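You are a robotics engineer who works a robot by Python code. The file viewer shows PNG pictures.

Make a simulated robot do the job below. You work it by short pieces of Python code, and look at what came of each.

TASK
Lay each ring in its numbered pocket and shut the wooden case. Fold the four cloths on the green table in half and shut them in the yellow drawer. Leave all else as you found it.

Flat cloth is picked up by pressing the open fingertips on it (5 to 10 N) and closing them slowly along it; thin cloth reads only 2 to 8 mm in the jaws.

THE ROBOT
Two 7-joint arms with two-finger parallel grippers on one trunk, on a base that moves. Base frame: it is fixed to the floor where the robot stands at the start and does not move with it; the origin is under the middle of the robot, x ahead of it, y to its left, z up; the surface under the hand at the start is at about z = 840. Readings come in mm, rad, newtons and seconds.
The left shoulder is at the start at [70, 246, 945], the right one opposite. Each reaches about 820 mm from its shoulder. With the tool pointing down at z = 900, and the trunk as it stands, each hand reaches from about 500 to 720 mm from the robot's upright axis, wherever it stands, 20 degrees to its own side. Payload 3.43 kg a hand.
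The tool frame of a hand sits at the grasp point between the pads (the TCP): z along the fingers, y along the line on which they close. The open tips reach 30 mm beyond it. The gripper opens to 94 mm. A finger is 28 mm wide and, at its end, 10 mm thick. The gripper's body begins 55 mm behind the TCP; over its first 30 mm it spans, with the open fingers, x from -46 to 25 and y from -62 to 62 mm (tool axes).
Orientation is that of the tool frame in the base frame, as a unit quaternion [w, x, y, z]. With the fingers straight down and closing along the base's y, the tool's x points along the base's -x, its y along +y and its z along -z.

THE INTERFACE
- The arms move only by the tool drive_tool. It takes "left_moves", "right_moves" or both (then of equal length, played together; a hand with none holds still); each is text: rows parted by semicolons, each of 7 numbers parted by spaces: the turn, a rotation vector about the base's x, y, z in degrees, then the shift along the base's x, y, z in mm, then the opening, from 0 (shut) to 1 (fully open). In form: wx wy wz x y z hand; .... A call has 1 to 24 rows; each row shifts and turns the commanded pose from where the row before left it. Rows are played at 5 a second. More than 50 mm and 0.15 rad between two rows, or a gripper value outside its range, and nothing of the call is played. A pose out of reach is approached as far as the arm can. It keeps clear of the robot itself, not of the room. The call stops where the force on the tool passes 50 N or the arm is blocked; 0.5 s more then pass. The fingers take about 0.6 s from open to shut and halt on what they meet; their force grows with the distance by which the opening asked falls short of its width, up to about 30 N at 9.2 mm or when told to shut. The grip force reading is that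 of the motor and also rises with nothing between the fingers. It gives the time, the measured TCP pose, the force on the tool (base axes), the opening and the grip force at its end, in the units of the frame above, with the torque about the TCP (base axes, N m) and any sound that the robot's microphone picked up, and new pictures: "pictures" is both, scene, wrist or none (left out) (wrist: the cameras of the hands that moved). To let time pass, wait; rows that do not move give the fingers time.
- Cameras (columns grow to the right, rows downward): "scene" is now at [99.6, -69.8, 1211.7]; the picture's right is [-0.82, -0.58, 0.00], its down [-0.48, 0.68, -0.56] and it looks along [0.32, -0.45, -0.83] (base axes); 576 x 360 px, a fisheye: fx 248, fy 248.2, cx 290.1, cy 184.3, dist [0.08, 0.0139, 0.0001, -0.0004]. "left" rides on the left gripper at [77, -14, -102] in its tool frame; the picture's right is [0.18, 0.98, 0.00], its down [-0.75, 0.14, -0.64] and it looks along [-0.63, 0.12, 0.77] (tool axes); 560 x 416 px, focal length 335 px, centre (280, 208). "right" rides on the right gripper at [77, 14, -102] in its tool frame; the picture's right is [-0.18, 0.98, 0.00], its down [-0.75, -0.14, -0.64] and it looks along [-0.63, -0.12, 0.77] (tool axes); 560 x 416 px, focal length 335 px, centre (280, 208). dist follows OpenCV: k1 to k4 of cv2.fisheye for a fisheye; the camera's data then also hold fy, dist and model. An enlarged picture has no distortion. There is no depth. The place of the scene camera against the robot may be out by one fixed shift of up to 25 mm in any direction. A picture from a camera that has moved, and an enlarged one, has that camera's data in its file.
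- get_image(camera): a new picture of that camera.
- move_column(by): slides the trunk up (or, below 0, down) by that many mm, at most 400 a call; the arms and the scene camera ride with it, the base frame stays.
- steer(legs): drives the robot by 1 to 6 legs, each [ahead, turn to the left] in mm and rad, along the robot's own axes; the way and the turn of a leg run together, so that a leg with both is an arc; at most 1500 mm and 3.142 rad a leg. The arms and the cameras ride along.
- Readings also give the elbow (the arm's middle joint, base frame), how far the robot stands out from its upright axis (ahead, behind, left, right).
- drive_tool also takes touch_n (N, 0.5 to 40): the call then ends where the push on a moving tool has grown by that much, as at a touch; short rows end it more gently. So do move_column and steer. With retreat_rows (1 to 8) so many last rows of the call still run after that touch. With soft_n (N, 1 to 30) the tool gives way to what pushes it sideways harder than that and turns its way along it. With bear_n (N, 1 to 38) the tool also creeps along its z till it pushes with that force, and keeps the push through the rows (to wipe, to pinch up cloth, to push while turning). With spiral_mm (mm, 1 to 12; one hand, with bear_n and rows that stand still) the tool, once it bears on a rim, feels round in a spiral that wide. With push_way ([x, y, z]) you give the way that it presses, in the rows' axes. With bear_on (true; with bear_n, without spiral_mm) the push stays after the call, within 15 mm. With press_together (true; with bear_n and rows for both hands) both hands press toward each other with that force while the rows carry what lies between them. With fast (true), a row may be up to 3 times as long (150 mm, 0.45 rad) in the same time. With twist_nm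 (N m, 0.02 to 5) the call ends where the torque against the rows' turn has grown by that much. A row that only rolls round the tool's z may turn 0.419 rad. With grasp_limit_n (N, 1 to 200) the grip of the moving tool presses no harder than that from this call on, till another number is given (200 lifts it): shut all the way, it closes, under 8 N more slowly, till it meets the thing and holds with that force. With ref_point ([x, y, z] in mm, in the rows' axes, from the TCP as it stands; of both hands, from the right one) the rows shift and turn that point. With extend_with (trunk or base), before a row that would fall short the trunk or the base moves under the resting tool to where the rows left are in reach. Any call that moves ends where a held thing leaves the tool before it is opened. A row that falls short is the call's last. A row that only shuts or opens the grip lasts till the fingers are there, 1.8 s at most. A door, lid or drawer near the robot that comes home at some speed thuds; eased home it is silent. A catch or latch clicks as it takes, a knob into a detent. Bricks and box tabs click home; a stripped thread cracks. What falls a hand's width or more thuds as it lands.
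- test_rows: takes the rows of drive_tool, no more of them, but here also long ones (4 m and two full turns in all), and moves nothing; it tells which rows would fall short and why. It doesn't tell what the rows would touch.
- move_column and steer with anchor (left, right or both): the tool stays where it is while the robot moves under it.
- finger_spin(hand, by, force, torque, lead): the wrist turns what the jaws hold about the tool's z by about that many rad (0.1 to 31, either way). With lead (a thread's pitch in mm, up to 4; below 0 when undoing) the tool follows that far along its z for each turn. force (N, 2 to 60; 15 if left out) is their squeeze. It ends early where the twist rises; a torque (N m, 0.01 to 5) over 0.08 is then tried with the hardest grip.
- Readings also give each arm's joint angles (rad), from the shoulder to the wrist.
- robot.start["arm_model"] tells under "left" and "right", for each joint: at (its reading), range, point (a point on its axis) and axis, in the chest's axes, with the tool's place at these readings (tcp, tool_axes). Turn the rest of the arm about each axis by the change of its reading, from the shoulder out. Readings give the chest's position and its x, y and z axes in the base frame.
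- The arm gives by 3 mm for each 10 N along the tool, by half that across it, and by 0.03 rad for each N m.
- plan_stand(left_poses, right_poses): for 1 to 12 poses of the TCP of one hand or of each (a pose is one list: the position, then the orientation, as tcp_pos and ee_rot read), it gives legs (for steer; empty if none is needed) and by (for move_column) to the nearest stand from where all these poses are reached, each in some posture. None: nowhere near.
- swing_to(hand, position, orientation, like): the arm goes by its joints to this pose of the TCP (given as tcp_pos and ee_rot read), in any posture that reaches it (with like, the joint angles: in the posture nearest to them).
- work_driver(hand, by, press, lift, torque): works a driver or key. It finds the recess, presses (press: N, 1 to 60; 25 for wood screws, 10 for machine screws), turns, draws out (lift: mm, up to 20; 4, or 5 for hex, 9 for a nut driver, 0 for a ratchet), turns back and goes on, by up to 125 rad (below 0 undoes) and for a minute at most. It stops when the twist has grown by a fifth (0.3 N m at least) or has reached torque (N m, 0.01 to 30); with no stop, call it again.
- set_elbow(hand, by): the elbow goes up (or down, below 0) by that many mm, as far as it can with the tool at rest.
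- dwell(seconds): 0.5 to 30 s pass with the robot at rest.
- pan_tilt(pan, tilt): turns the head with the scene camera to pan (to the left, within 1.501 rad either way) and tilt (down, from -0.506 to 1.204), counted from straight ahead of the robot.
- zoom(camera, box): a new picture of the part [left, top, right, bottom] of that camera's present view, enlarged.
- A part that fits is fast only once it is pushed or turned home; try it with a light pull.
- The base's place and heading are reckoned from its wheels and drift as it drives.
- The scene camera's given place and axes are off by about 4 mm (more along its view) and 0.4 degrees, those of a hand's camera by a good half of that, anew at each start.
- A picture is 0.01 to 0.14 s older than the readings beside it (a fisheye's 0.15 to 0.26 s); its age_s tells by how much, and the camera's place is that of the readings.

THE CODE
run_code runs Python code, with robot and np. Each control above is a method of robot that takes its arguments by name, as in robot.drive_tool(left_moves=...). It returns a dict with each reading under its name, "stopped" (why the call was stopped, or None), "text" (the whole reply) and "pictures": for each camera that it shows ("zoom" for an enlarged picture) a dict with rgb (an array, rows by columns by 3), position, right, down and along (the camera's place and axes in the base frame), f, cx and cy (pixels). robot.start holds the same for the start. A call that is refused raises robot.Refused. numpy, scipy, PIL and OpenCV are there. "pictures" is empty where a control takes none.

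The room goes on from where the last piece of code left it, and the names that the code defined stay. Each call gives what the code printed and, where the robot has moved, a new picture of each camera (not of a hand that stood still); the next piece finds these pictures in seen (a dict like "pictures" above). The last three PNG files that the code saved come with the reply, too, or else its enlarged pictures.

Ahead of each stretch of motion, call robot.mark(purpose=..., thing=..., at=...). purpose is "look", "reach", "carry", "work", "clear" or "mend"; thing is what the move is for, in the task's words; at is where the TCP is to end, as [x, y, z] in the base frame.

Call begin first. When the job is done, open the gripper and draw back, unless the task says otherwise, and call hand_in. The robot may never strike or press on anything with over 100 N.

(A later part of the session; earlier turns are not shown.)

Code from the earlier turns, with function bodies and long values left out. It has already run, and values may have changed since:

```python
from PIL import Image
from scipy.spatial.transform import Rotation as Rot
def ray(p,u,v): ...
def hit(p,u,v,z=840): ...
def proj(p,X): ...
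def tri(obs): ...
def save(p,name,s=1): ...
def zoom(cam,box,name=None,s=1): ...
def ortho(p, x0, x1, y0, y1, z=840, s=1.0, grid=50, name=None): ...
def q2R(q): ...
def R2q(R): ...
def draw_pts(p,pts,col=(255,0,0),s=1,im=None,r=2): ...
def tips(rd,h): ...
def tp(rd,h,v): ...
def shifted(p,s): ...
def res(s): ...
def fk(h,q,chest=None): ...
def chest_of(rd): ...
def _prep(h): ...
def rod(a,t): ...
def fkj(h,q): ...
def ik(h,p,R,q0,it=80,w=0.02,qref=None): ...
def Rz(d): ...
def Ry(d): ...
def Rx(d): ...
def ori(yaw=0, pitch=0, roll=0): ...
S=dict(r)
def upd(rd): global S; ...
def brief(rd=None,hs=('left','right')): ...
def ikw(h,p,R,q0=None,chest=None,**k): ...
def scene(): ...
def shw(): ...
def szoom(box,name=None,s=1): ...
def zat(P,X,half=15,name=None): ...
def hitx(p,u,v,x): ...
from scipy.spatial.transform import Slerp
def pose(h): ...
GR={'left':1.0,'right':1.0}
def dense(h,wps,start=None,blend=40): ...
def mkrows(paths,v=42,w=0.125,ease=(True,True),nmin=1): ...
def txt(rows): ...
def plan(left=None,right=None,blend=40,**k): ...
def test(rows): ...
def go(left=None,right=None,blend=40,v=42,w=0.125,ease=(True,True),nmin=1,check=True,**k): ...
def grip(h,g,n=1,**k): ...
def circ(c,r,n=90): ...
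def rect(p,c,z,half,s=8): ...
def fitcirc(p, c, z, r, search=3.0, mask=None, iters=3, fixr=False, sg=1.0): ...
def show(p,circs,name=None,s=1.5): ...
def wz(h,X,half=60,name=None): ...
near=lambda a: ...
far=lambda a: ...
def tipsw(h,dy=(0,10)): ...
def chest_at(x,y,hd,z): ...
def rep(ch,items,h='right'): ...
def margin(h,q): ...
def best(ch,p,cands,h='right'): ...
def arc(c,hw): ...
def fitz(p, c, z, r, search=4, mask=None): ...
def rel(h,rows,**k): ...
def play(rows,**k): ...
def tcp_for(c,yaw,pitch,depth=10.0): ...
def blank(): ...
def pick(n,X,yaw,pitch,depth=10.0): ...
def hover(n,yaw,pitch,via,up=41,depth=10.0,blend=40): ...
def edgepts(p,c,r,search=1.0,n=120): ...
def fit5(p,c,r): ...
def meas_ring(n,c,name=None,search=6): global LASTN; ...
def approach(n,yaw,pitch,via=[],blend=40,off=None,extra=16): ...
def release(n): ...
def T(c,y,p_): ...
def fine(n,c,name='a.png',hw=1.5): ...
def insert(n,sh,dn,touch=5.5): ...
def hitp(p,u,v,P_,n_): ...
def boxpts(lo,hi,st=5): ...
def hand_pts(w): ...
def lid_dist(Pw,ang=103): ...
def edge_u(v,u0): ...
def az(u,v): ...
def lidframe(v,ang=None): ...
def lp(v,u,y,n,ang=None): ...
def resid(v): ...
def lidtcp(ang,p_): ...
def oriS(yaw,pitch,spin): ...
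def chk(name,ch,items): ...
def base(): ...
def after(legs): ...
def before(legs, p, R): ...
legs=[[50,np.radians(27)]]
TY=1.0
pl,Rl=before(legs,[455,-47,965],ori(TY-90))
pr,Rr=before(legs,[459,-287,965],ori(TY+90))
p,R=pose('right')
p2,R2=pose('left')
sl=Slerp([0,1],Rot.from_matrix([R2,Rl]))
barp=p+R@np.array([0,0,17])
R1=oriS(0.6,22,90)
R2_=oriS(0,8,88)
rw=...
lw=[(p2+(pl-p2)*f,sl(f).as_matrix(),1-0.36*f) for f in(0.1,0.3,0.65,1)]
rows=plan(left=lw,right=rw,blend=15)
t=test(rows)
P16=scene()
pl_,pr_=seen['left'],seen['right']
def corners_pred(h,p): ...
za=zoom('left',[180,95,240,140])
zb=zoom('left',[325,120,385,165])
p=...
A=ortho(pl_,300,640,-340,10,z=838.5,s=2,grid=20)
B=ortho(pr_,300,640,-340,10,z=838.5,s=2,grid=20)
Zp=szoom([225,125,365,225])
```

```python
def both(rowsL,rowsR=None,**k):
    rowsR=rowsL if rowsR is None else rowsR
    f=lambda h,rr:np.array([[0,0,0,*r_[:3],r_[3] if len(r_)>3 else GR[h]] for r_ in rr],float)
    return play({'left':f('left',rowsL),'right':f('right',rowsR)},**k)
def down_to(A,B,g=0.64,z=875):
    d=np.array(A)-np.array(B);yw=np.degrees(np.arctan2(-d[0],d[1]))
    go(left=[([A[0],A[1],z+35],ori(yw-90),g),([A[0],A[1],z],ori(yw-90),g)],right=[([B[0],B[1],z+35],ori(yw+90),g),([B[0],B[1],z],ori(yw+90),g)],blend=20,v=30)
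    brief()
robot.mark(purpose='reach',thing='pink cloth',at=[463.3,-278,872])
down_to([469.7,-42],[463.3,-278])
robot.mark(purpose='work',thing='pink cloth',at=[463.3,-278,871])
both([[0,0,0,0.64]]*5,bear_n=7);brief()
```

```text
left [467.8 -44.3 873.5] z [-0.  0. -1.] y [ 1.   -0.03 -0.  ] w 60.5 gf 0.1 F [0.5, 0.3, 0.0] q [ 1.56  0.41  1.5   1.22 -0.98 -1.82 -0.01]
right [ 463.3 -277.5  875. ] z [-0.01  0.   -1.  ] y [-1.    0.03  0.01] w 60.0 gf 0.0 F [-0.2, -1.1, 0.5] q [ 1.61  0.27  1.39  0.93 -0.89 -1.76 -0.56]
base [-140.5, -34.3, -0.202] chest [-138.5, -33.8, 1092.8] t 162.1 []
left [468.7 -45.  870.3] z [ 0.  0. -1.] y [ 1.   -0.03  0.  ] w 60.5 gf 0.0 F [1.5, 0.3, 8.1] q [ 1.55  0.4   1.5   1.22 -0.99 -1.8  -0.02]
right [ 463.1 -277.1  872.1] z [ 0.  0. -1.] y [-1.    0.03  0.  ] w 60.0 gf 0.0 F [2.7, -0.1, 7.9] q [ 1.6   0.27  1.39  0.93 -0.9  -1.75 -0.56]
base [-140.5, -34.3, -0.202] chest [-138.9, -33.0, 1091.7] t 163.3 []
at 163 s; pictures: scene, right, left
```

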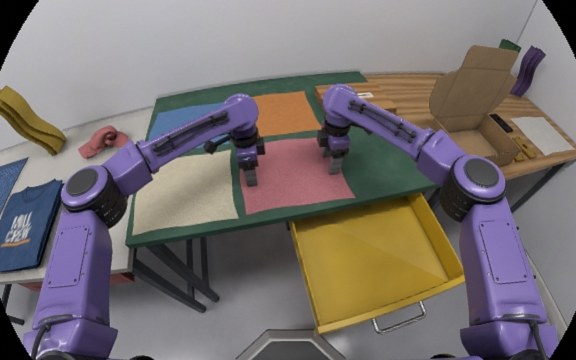

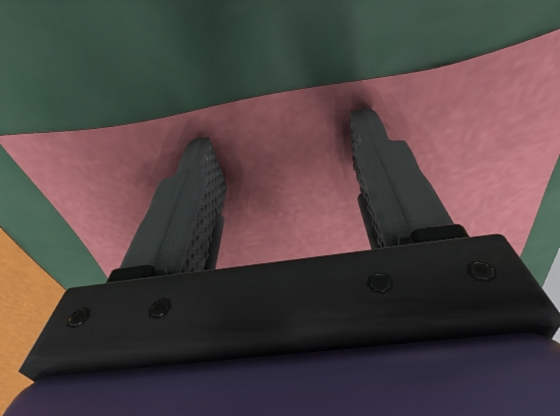

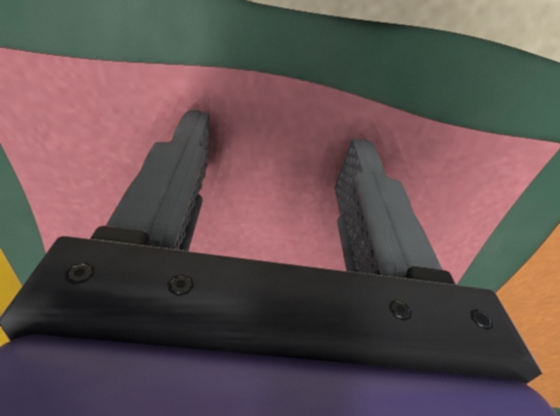

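```python
gs=list(np.linspace(0.64,0,13)[1:])+[0,0]
both([[0,0,0,g] for g in gs],bear_n=7);brief()
Zp=szoom([225,125,365,225],'a.png',2)
```

```text
left [467.7 -43.3 870.1] z [ 0.01 -0.   -1.  ] y [ 1.   -0.03  0.01] w 1.8 gf 30.3 F [-0.6, -1.7, 6.9] q [ 1.56  0.41  1.49  1.23 -0.99 -1.79 -0.02]
right [ 461.5 -276.3  871.6] z [ 0. -0. -1.] y [-1.    0.02 -0.  ] w 2.0 gf 18.2 F [-0.7, 0.0, 6.9] q [ 1.61  0.27  1.38  0.94 -0.9  -1.74 -0.56]
base [-140.5, -34.3, -0.204] chest [-139.4, -33.2, 1091.6] t 168.9 []
at 169 s; pictures: scene, right, left, a.png
```

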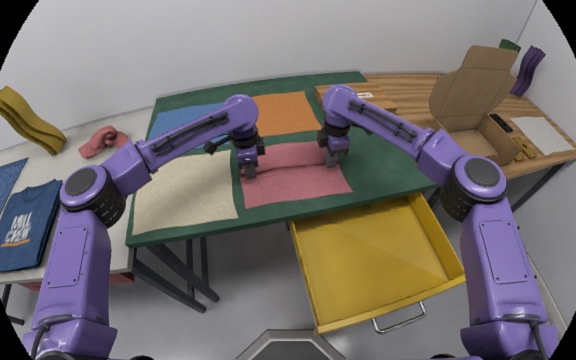

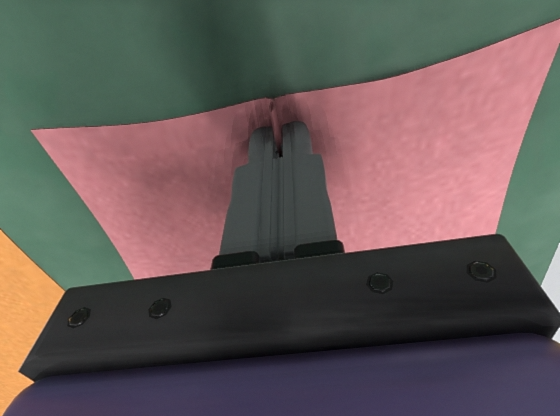

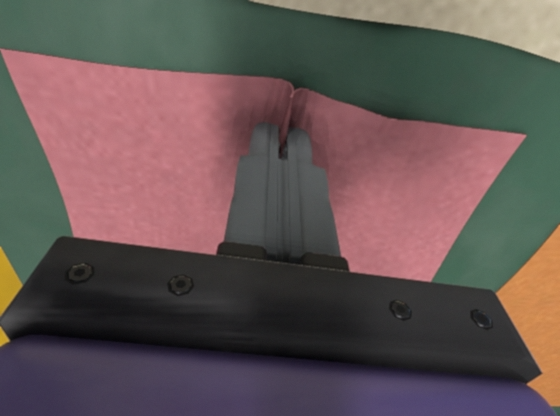

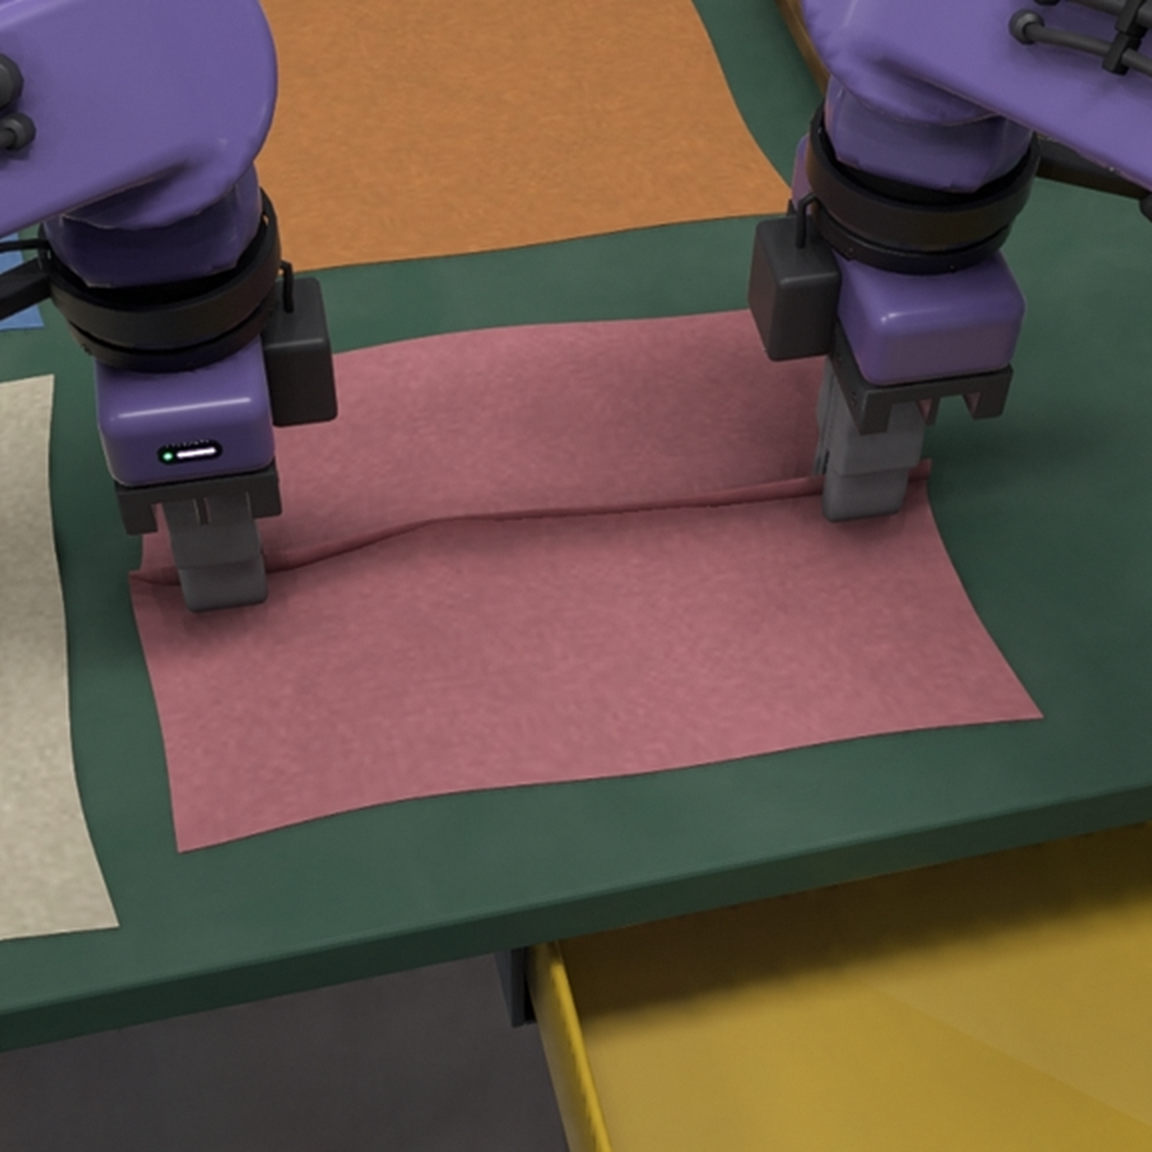

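```python
ortho(Zp,300,640,-340,10,z=836,s=2,grid=20,name='b.png');
robot.mark(purpose='work',thing='pink cloth',at=[461,-277,1005])
pl,_=pose('left');pr,_=pose('right')
go(left=[(pl+[0,1,135],None,0)],right=[(pr+[0,-1,134],None,0)],v=22);brief()
Zp=szoom([215,85,375,225],'a.png',2)
```

```text
left [ 468.6  -42.1 1002.3] z [-0. -0. -1.] y [ 1.   -0.03 -0.  ] w 1.8 gf 28.9 F [0.3, -2.5, -0.3] q [ 1.79  0.39  1.52  1.17 -0.69 -2.06  0.09]
right [ 462.2 -277.6  999.9] z [ 0.  0. -1.] y [-1.    0.02  0.  ] w 2.0 gf 18.1 F [0.9, 2.5, -0.2] q [ 1.81  0.25  1.42  0.88 -0.66 -2.02 -0.45]
base [-140.5, -34.3, -0.202] chest [-138.1, -32.9, 1092.7] t 171.0 []
at 172 s; pictures: scene, right, left, b.png, a.png
```

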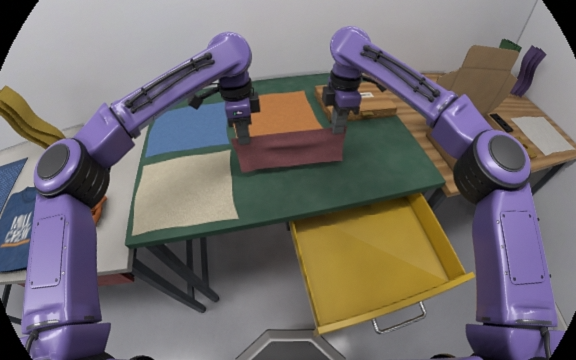

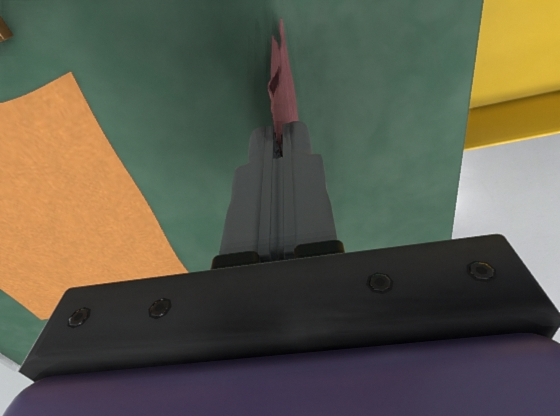

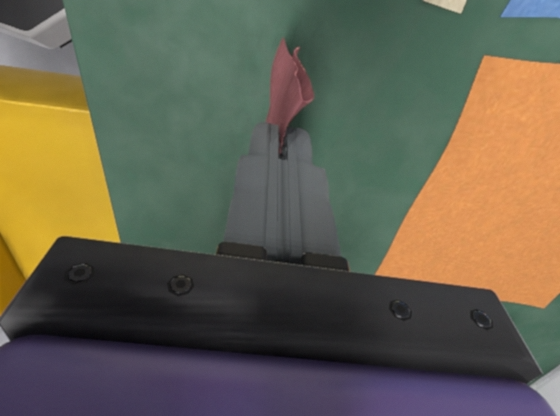

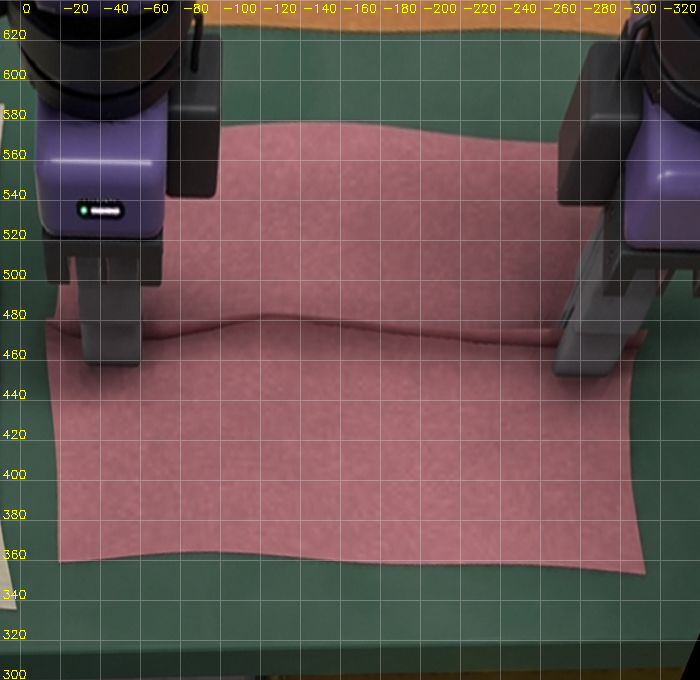

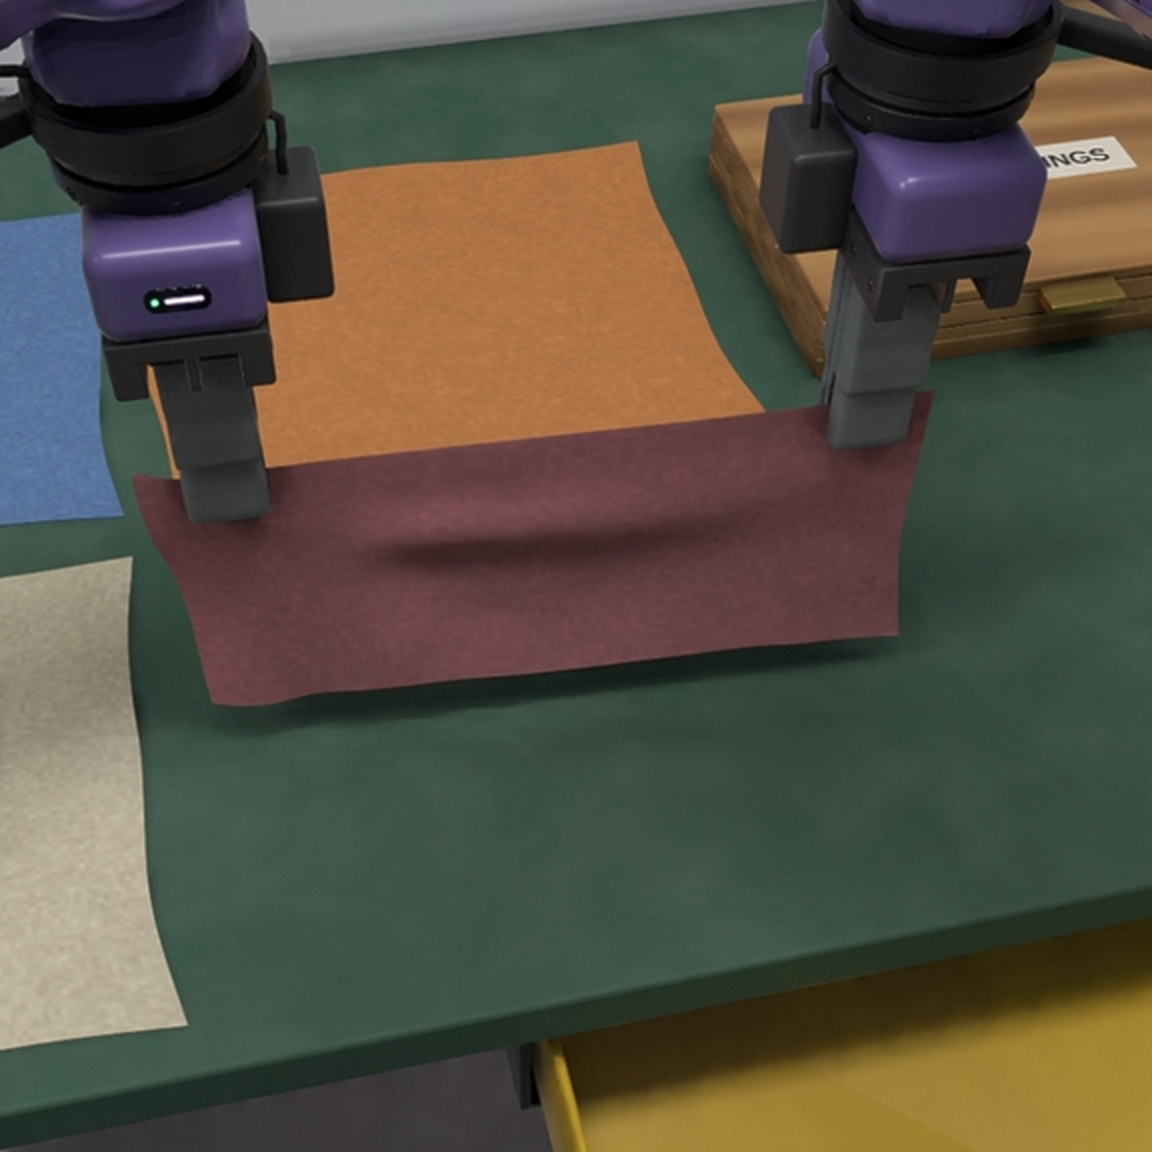

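```python
for hd in(-11.6,-22,-32):
    chk('hd %d'%hd,chest_at(-140,-33,hd,1092),[('lay0','left',[280,-235,880],ori(-90)),('lay0','right',[280,-469,880],ori(90)),('lay1t','left',[130,-235,738],oriS(0,20,-90)),('lay1t','right',[130,-469,738],oriS(0,20,90))])
P17=scene();ZD=szoom([280,180,490,350],'a.png',1.5)
ortho(ZD,-40,380,-620,-80,z=804,s=2,grid=20,name='b.png');
```

```text
hd -11
   lay0 l [ 1.67 -0.04  1.39  1.35 -0.91 -1.7   0.52] 0.0 m 0.36 elbow [ 251.   96. 1116.]
   lay0 r [ 1.68  1.18  1.37  1.78 -1.   -1.78 -0.63] 0.0 m 0.73 elbow [ -40. -567. 1102.]
   lay1t l [ 1.24 -0.21  1.27  1.63 -1.6  -1.9   1.2 ] 0.0 m 0.19 elbow [214.  56. 992.]
   lay1t r [ 1.33  1.76  1.16  2.29 -1.97 -0.89 -0.77] 0.0 m 0.22 elbow [-208. -566. 1087.]
hd -22
   lay0 l [ 1.72  0.22  1.35  1.58 -0.93 -1.66  0.64] 0.0 m 0.62 elbow [ 296.   95. 1128.]
   lay0 r [ 1.67  0.85  1.38  1.58 -0.97 -1.75 -0.7 ] 0.0 m 0.94 elbow [ -44. -550. 1108.]
   lay1t l [ 1.35 -0.07  1.21  1.77 -1.54 -1.85  1.36] 0.0 m 0.33 elbow [ 257.   21. 1019.]
   lay1t r [ 1.31  1.44  1.26  2.18 -1.89 -0.97 -0.75] 0.0 m 0.33 elbow [-217. -573. 1067.]
hd -32
   lay0 l [ 1.75  0.48  1.31  1.78 -0.96 -1.64  0.75] 0.0 m 0.73 elbow [ 334.   90. 1133.]
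   lay0 r [ 1.65  0.52  1.39  1.34 -0.94 -1.75 -0.79] 0.0 m 0.93 elbow [ -50. -521. 1107.]
   lay1t l [ 1.43  0.07  1.15  1.9  -1.51 -1.81  1.51] 0.0 m 0.47 elbow [ 290.  -18. 1040.]
   lay1t r [ 1.32  1.15  1.31  2.04 -1.81 -1.03 -0.79] 0.0 m 0.47 elbow [-228. -566. 1049.]
at 172 s; pictures: a.png, b.png
```

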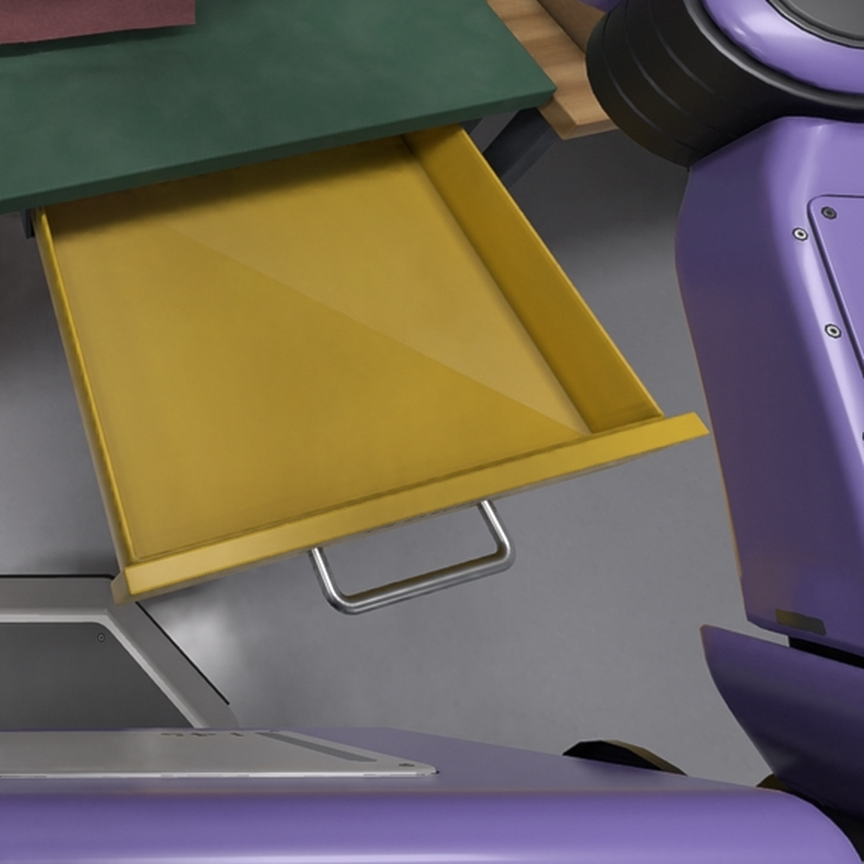

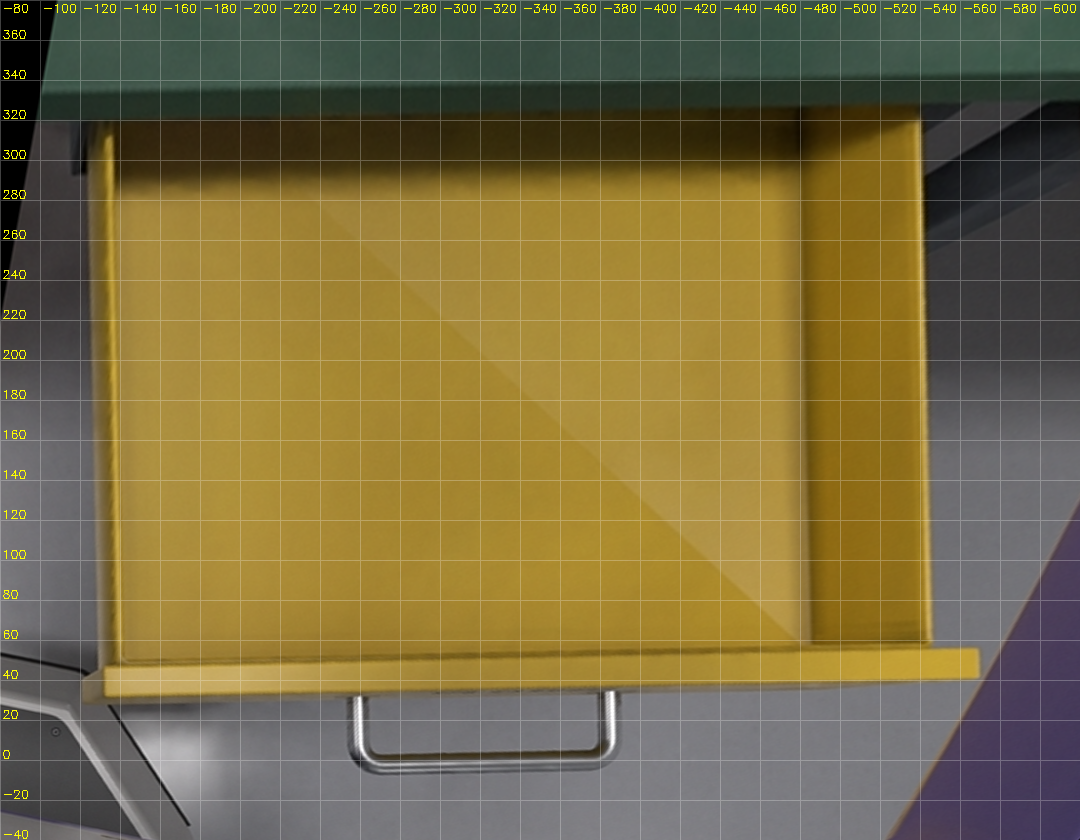

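```python
def form(wps,sep):
    # wps: (middle of the fingertips, yaw, tilt, opening)
    L=[];Rr=[]
    for c,yw,tl,g in wps:
        e=Rz(yw)@[0,1,0]
        for lst,sg in((L,1),(Rr,-1)):
            R=oriS(yw,tl,-90*sg);lst.append((np.array(c,float)+sg*e*sep/2-30*R[:,2],R,g))
    return dict(left=L,right=Rr)
def cursep(): return np.linalg.norm((pose('left')[0]-pose('right')[0])[:2])
def tipmid(): return np.mean([pose(h)[0]+30*pose(h)[1][:,2] for h in('left','right')],0)
SEP=cursep()-2.0;print(SEP)
DY=-351;DYAW=1.1
f1=form([([300,DY+5,975],DYAW,0,0),([288,DY,840],DYAW,0,0)],SEP)
rows=plan(**f1,blend=35,v=28);t=test(rows);print(len(rows['left']),t);assert 'short' not in t
robot.mark(purpose='carry',thing='pink cloth',at=[142,-468,745])
play(rows);brief()
ZD=szoom([280,180,490,350],'a.png',1.5)
f2=form([([268,DY,812],DYAW,3,0),([172,DY,732],DYAW,18,0)],SEP)
rows=plan(**f2,blend=15,v=14);print(len(rows['left']),test(rows))
```

```text
233.58694785577578
15 every row is in reach
left [ 287.4 -234.   870.8] z [ 0.  0. -1.] y [1.   0.02 0.  ] w 1.8 gf 30.1 F [-0.5, -0.8, 0.7] q [ 1.67 -0.05  1.37  1.32 -0.92 -1.67  0.51]
right [ 291.4 -469.6  871.2] z [-0.01  0.   -1.  ] y [-1.   -0.02  0.01] w 2.0 gf 18.5 F [-1.2, 0.3, 1.2] q [ 1.67  1.15  1.36  1.73 -1.01 -1.74 -0.68]
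base [-140.5, -34.3, -0.202] chest [-138.7, -33.5, 1093.0] t 175.3 []
14 every row is in reach
at 176 s; pictures: scene, right, left, a.png
```

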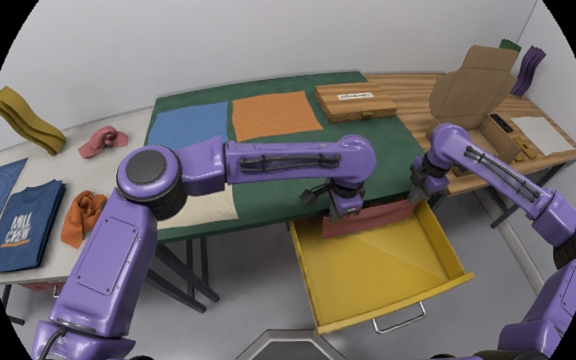

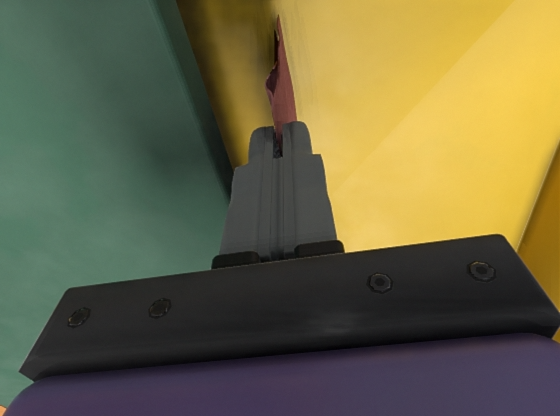

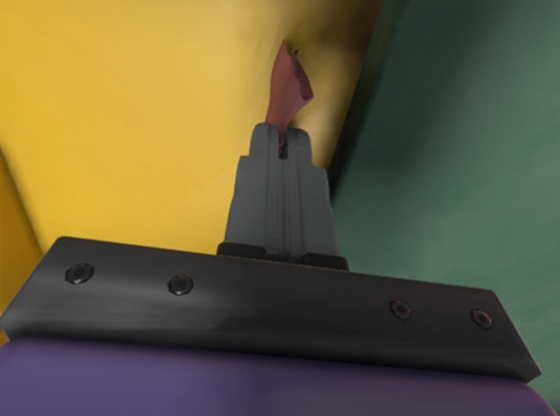

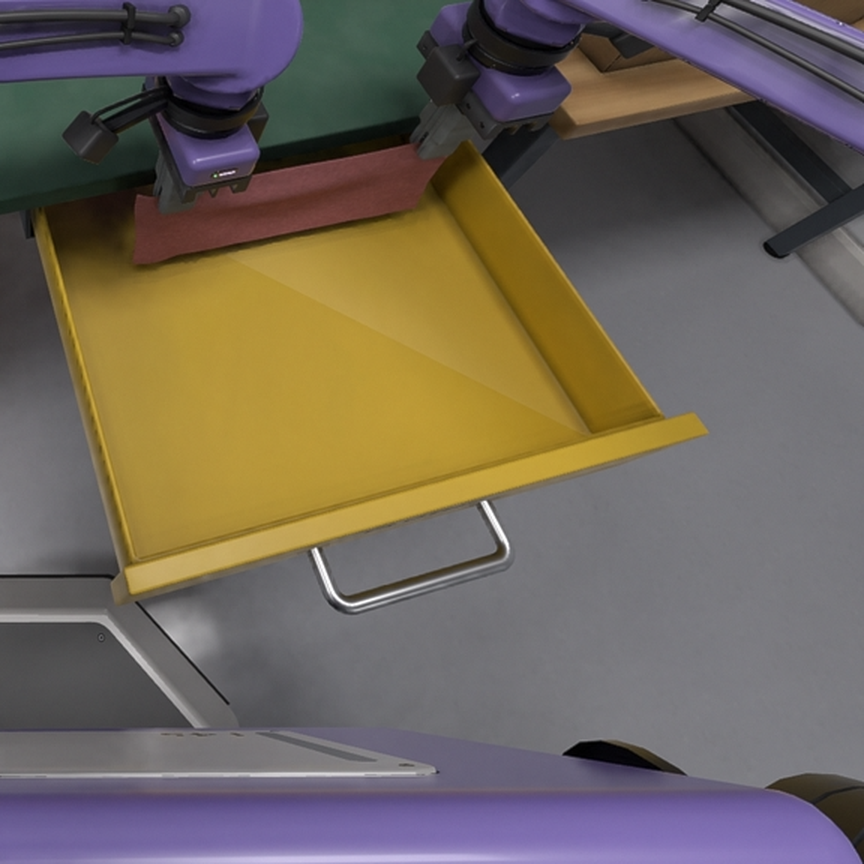

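```python
play(rows);brief()
ZD=szoom([280,180,490,350],'a.png',1.5)
```

```text
left [ 158.9 -235.4  759.5] z [ 0.31  0.   -0.95] y [0.95 0.02 0.31] w 1.8 gf 29.8 F [0.2, -0.7, -0.3] q [ 1.64 -0.28  1.1   1.63 -1.38 -1.49  1.09]
right [ 163.8 -465.6  760.8] z [ 0.31  0.01 -0.95] y [-0.95 -0.01 -0.31] w 2.0 gf 18.7 F [-0.2, -1.1, -0.1] q [ 1.4   1.67  1.22  2.25 -1.8  -1.02 -0.77]
base [-140.5, -34.3, -0.202] chest [-139.1, -33.1, 1092.3] t 178.9 []
at 179 s; pictures: scene, right, left, a.png
```

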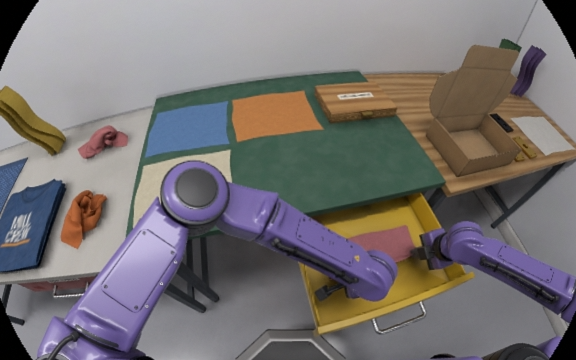

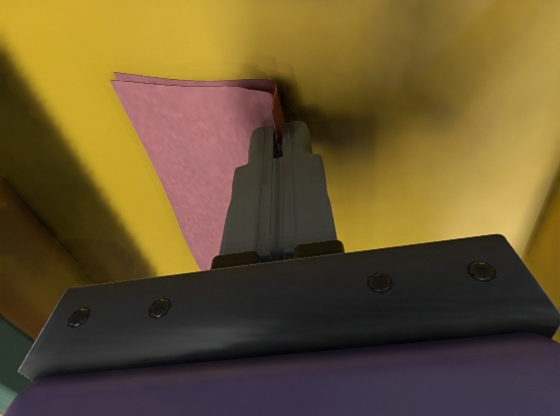

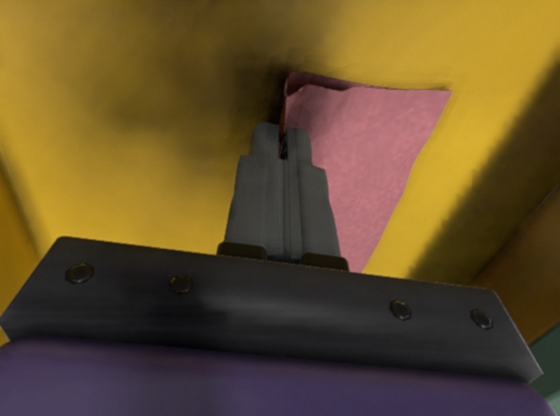

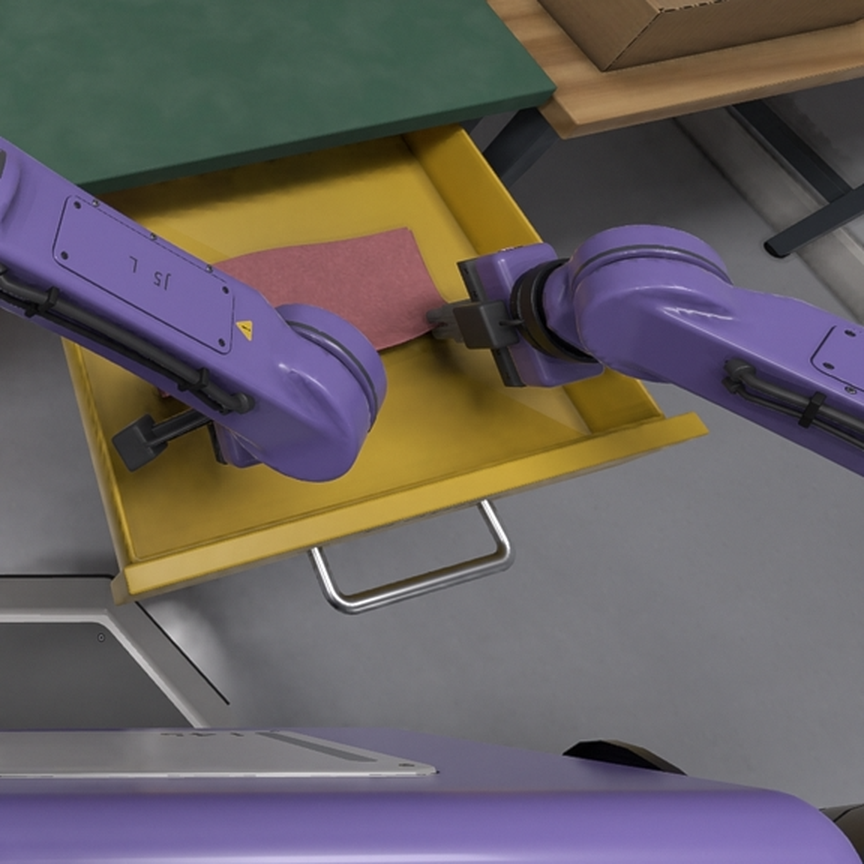

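```python
X,e=tri([(seen['right'],114,72),(ZD,408/1.5,227/1.5)]);print(X,e)
for z in(705,710,715): print(z,hit(seen['right'],114,72,z),hit(ZD,408/1.5,227/1.5,z),hit(seen['right'],275,82,z),hit(seen['left'],451,90,z))
print(tipmid())
c=tipmid()
f3=form([([c[0]-22,DY,c[2]-18],DYAW,18,0)],SEP)
rows=plan(**f3,v=5);print(len(rows['left']),test(rows))
play(rows,touch_n=4);brief();print(tipmid())
```

```text
[ 273.21 -499.71  707.95] [0.7890185998654221, 0.7890185998654995]
705 [ 275.28 -498.57  705.  ] [ 275.09 -502.27  705.  ] [ 181.67 -488.39  705.  ] [ 273.31 -209.38  705.  ]
710 [ 270.07 -500.11  710.  ] [ 273.12 -499.04  710.  ] [ 179.6  -490.27  710.  ] [ 267.77 -207.68  710.  ]
715 [ 264.85 -501.64  715.  ] [ 271.14 -495.8   715.  ] [ 177.53 -492.15  715.  ] [ 262.22 -205.98  715.  ]
[ 170.65 -350.42  731.63]
8 every row is in reach
left [ 137.6 -234.2  741.7] z [ 0.31  0.01 -0.95] y [0.95 0.01 0.31] w 1.8 gf 30.3 F [-0.9, -2.1, 0.3] q [ 1.55 -0.31  1.1   1.62 -1.43 -1.55  1.15]
right [ 142.6 -470.7  740.9] z [ 0.31  0.01 -0.95] y [-0.95 -0.01 -0.31] w 2.0 gf 18.3 F [-0.3, 1.5, -0.7] q [ 1.36  1.71  1.17  2.26 -1.89 -0.95 -0.79]
base [-140.5, -34.3, -0.202] chest [-138.9, -33.2, 1092.4] t 181.1 []
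[ 149.4  -352.21  712.78]
at 181 s; pictures: scene, right, left
```

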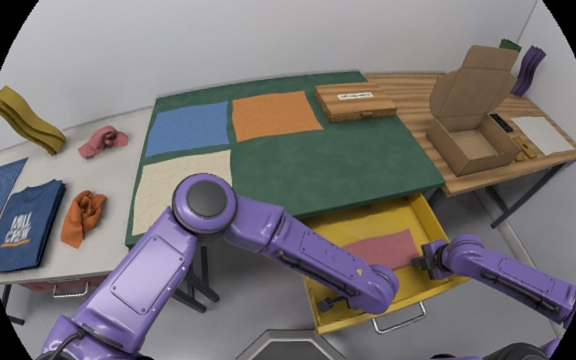

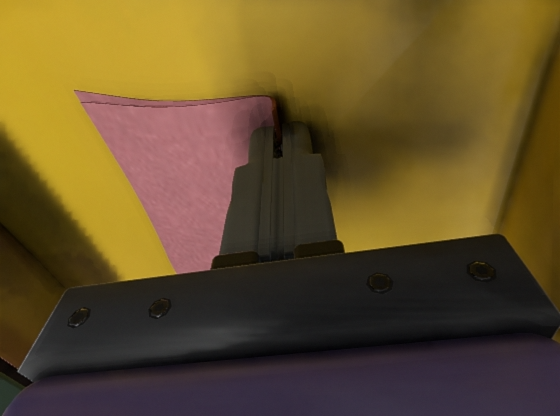

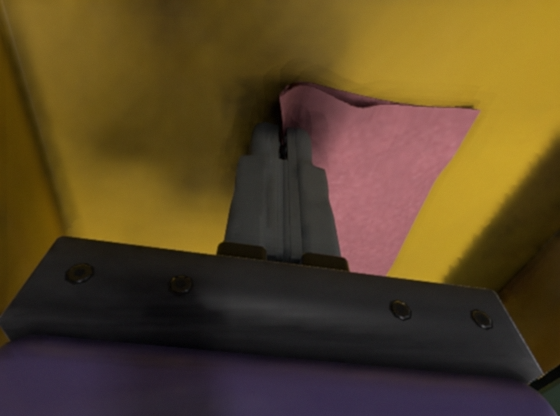

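```python
robot.mark(purpose='clear',thing='pink cloth',at=[150,-470,900])
c=tipmid();SEP=cursep()
f4=form([(c+[-6,0,3],DYAW,17,0.17),(c+[-22,0,8],DYAW,10,0.3)],SEP)
rows=plan(**f4,v=6,blend=0);t=test(rows);print(len(rows['left']),t);assert 'short' not in t
play(rows);brief()
a=wz('right',c+[0,-130,0],80);b=wz('left',c+[0,130,0],80);Image.fromarray(np.hstack([a['rgb'],b['rgb']])).save('a.png')
```

```text
5 every row is in reach
left [ 119.5 -235.3  749.5] z [ 0.17  0.   -0.98] y [0.98 0.02 0.17] w 27.9 gf 0.2 F [0.7, -0.8, 0.8] q [ 1.52 -0.25  1.16  1.65 -1.36 -1.52  1.08]
right [ 124.8 -469.9  751.3] z [ 0.17  0.01 -0.99] y [-0.99 -0.02 -0.17] w 27.7 gf 0.0 F [-0.8, 0.0, 0.3] q [ 1.38  1.71  1.22  2.27 -1.68 -1.16 -0.81]
base [-140.5, -34.3, -0.202] chest [-137.7, -34.1, 1093.7] t 182.9 []
at 183 s; pictures: scene, right, left, a.png
```

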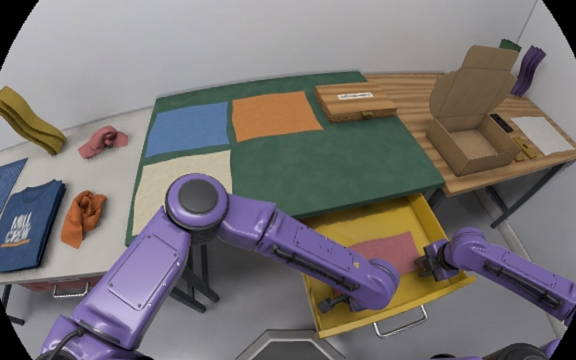

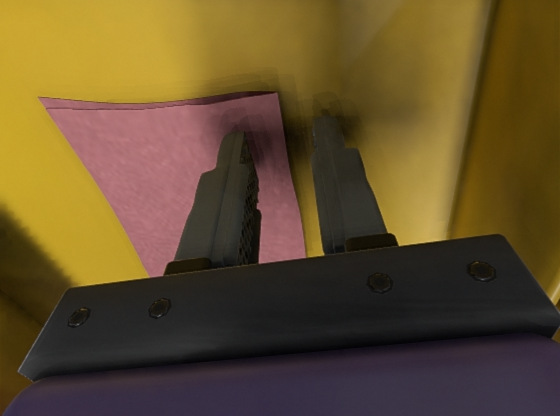

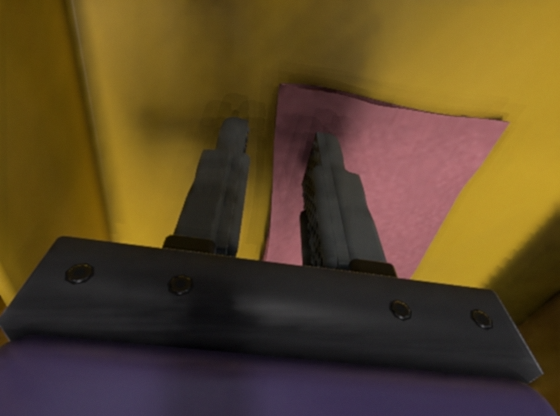

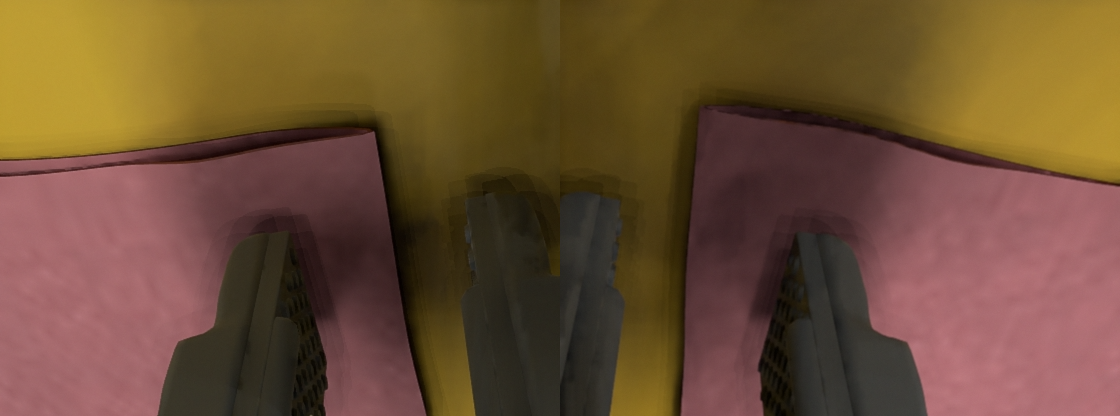

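```python
legs=[[0,np.radians(24)]]
def hover_form(legs,A,B,z=965,g=0.64):
    d=np.array(A)-np.array(B);yw=np.degrees(np.arctan2(-d[0],d[1]))
    pl,Rl=before(legs,[A[0],A[1],z],ori(yw-90));pr,Rr=before(legs,[B[0],B[1],z],ori(yw+90));return (pl,Rl,g),(pr,Rr,g)
def leave_drawer(legs,A,B):
    c=tipmid();f=form([(c+[20,0,150],DYAW,0,0.4)],cursep())
    hl,hr=hover_form(legs,A,B);f['left'].append(hl);f['right'].append(hr)
    rows=plan(**f,blend=45);t=test(rows);print(len(rows['left']),t);assert 'short' not in t
    play(rows)
robot.mark(purpose='reach',thing='beige cloth',at=[462,45,872])
leave_drawer(legs,[458,283],[462,47])
P17=scene();ZD=szoom([280,180,490,350],'a.png',1.5)
ortho(ZD,-40,380,-620,-80,z=804,s=2,grid=20,name='b.png');
ortho(ZD,60,340,-540,-160,z=708,s=3,grid=20,name='c.png');
```

```text
16 every row is in reach
at 187 s; pictures: scene, right, left, a.png, b.png, c.png
```

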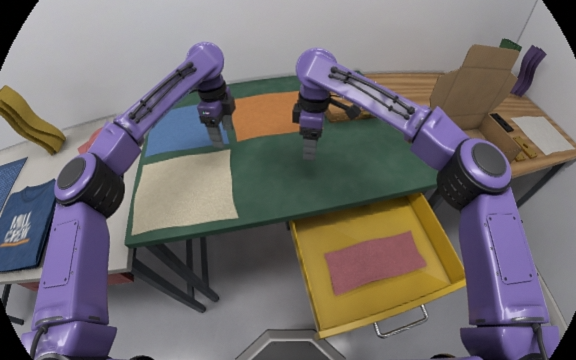

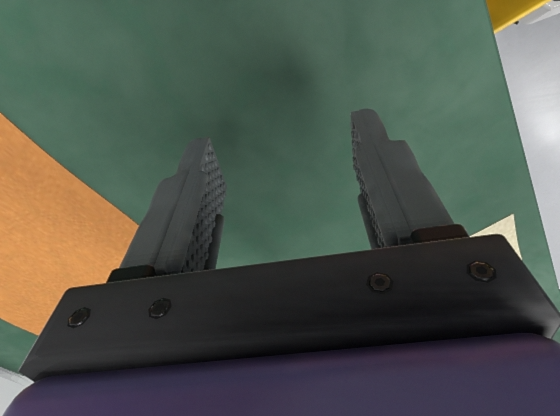

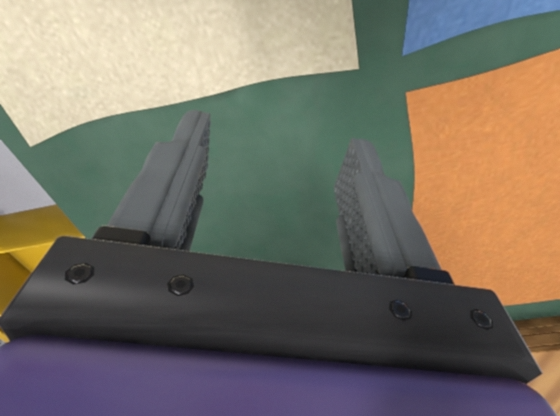

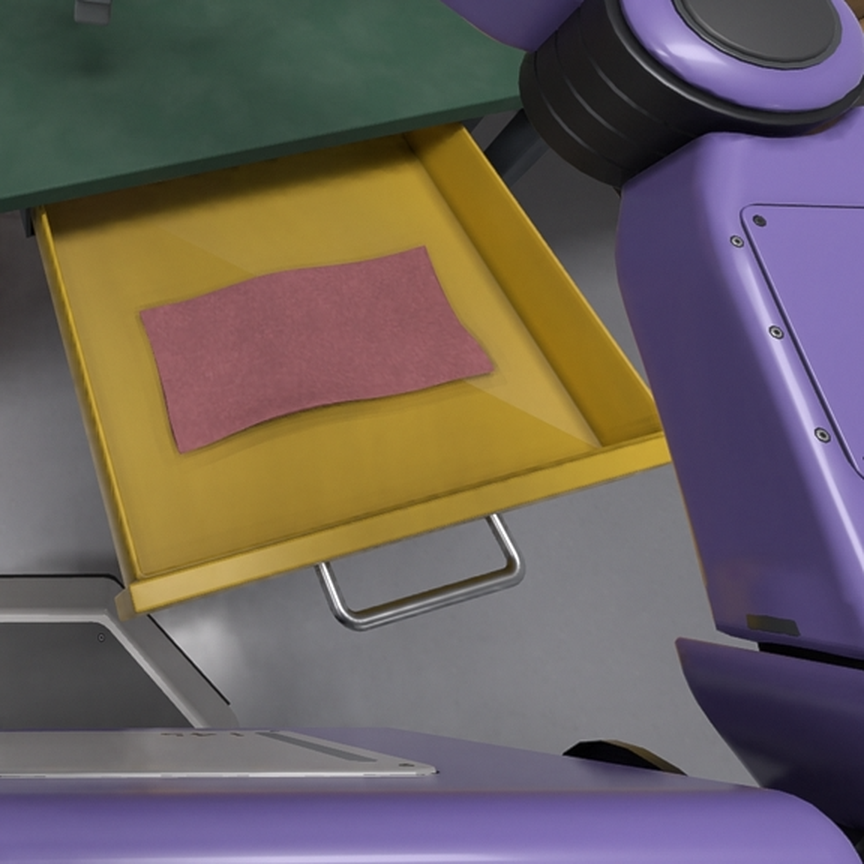

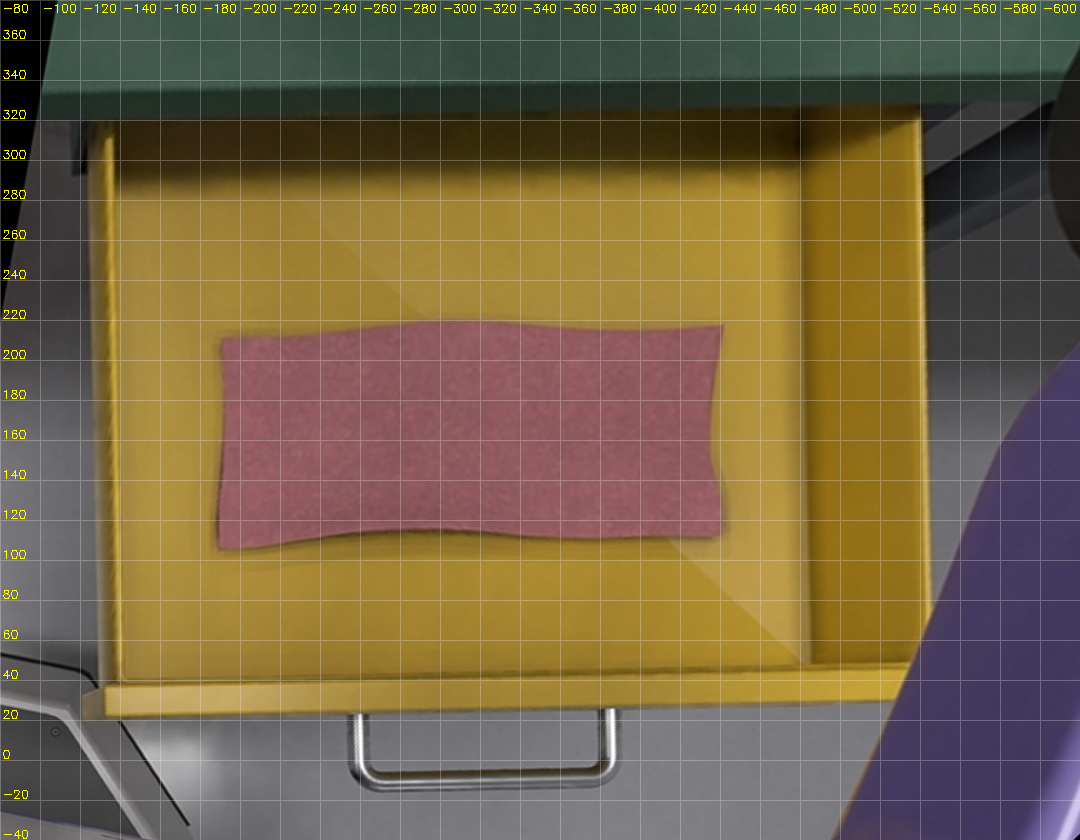

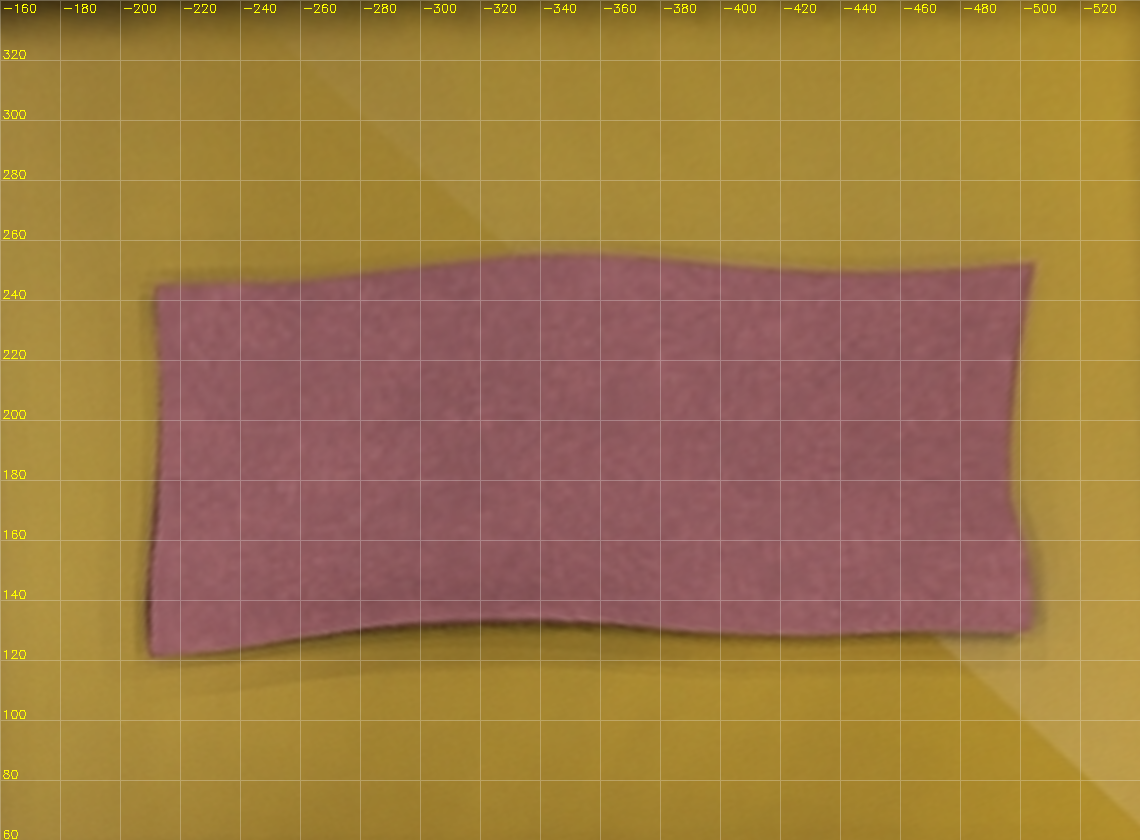

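```python
upd(robot.steer(legs=legs));brief()
def survey(box,extra=None):
    x0,x1,y0,y1=box
    pl_=robot.get_image(camera='left')['pictures']['left'];pr_=robot.get_image(camera='right')['pictures']['right'];P=scene()
    uv=proj(P,np.array([[x,y,836] for x in(x0,x1) for y in(y0,y1)]));Zp=szoom([uv[:,0].min(),uv[:,1].min(),uv[:,0].max(),uv[:,1].max()])
    A=ortho(pl_,*box,z=838.5,s=2,grid=20);B=ortho(pr_,*box,z=838.5,s=2,grid=20)
    Image.fromarray(np.hstack([A,B])).save('a.png');ortho(Zp,*box,z=836,s=2,grid=20,name='c.png');return pl_,pr_,Zp
V=survey((300,640,-10,340))
```

```text
left [454.9 289.6 966.8] z [-0. -0. -1.] y [ 1.    0.03 -0.  ] w 59.9 gf 0.1 F [-0.2, -0.5, 0.2] q [ 1.64  0.37  1.67  0.89 -0.87 -2.12 -0.51]
right [462.9  52.1 963.7] z [-0.   -0.01 -1.  ] y [-1.   -0.03  0.  ] w 60.0 gf 0.1 F [-0.4, -0.4, 0.6] q [ 1.71  0.2   1.52  1.02 -0.78 -2.    0.11]
base [-134.2, -30.4, 0.229] chest [-139.1, -32.7, 1091.0] t 189.2 []
at 189 s; pictures: scene, right, left, a.png, c.png
```

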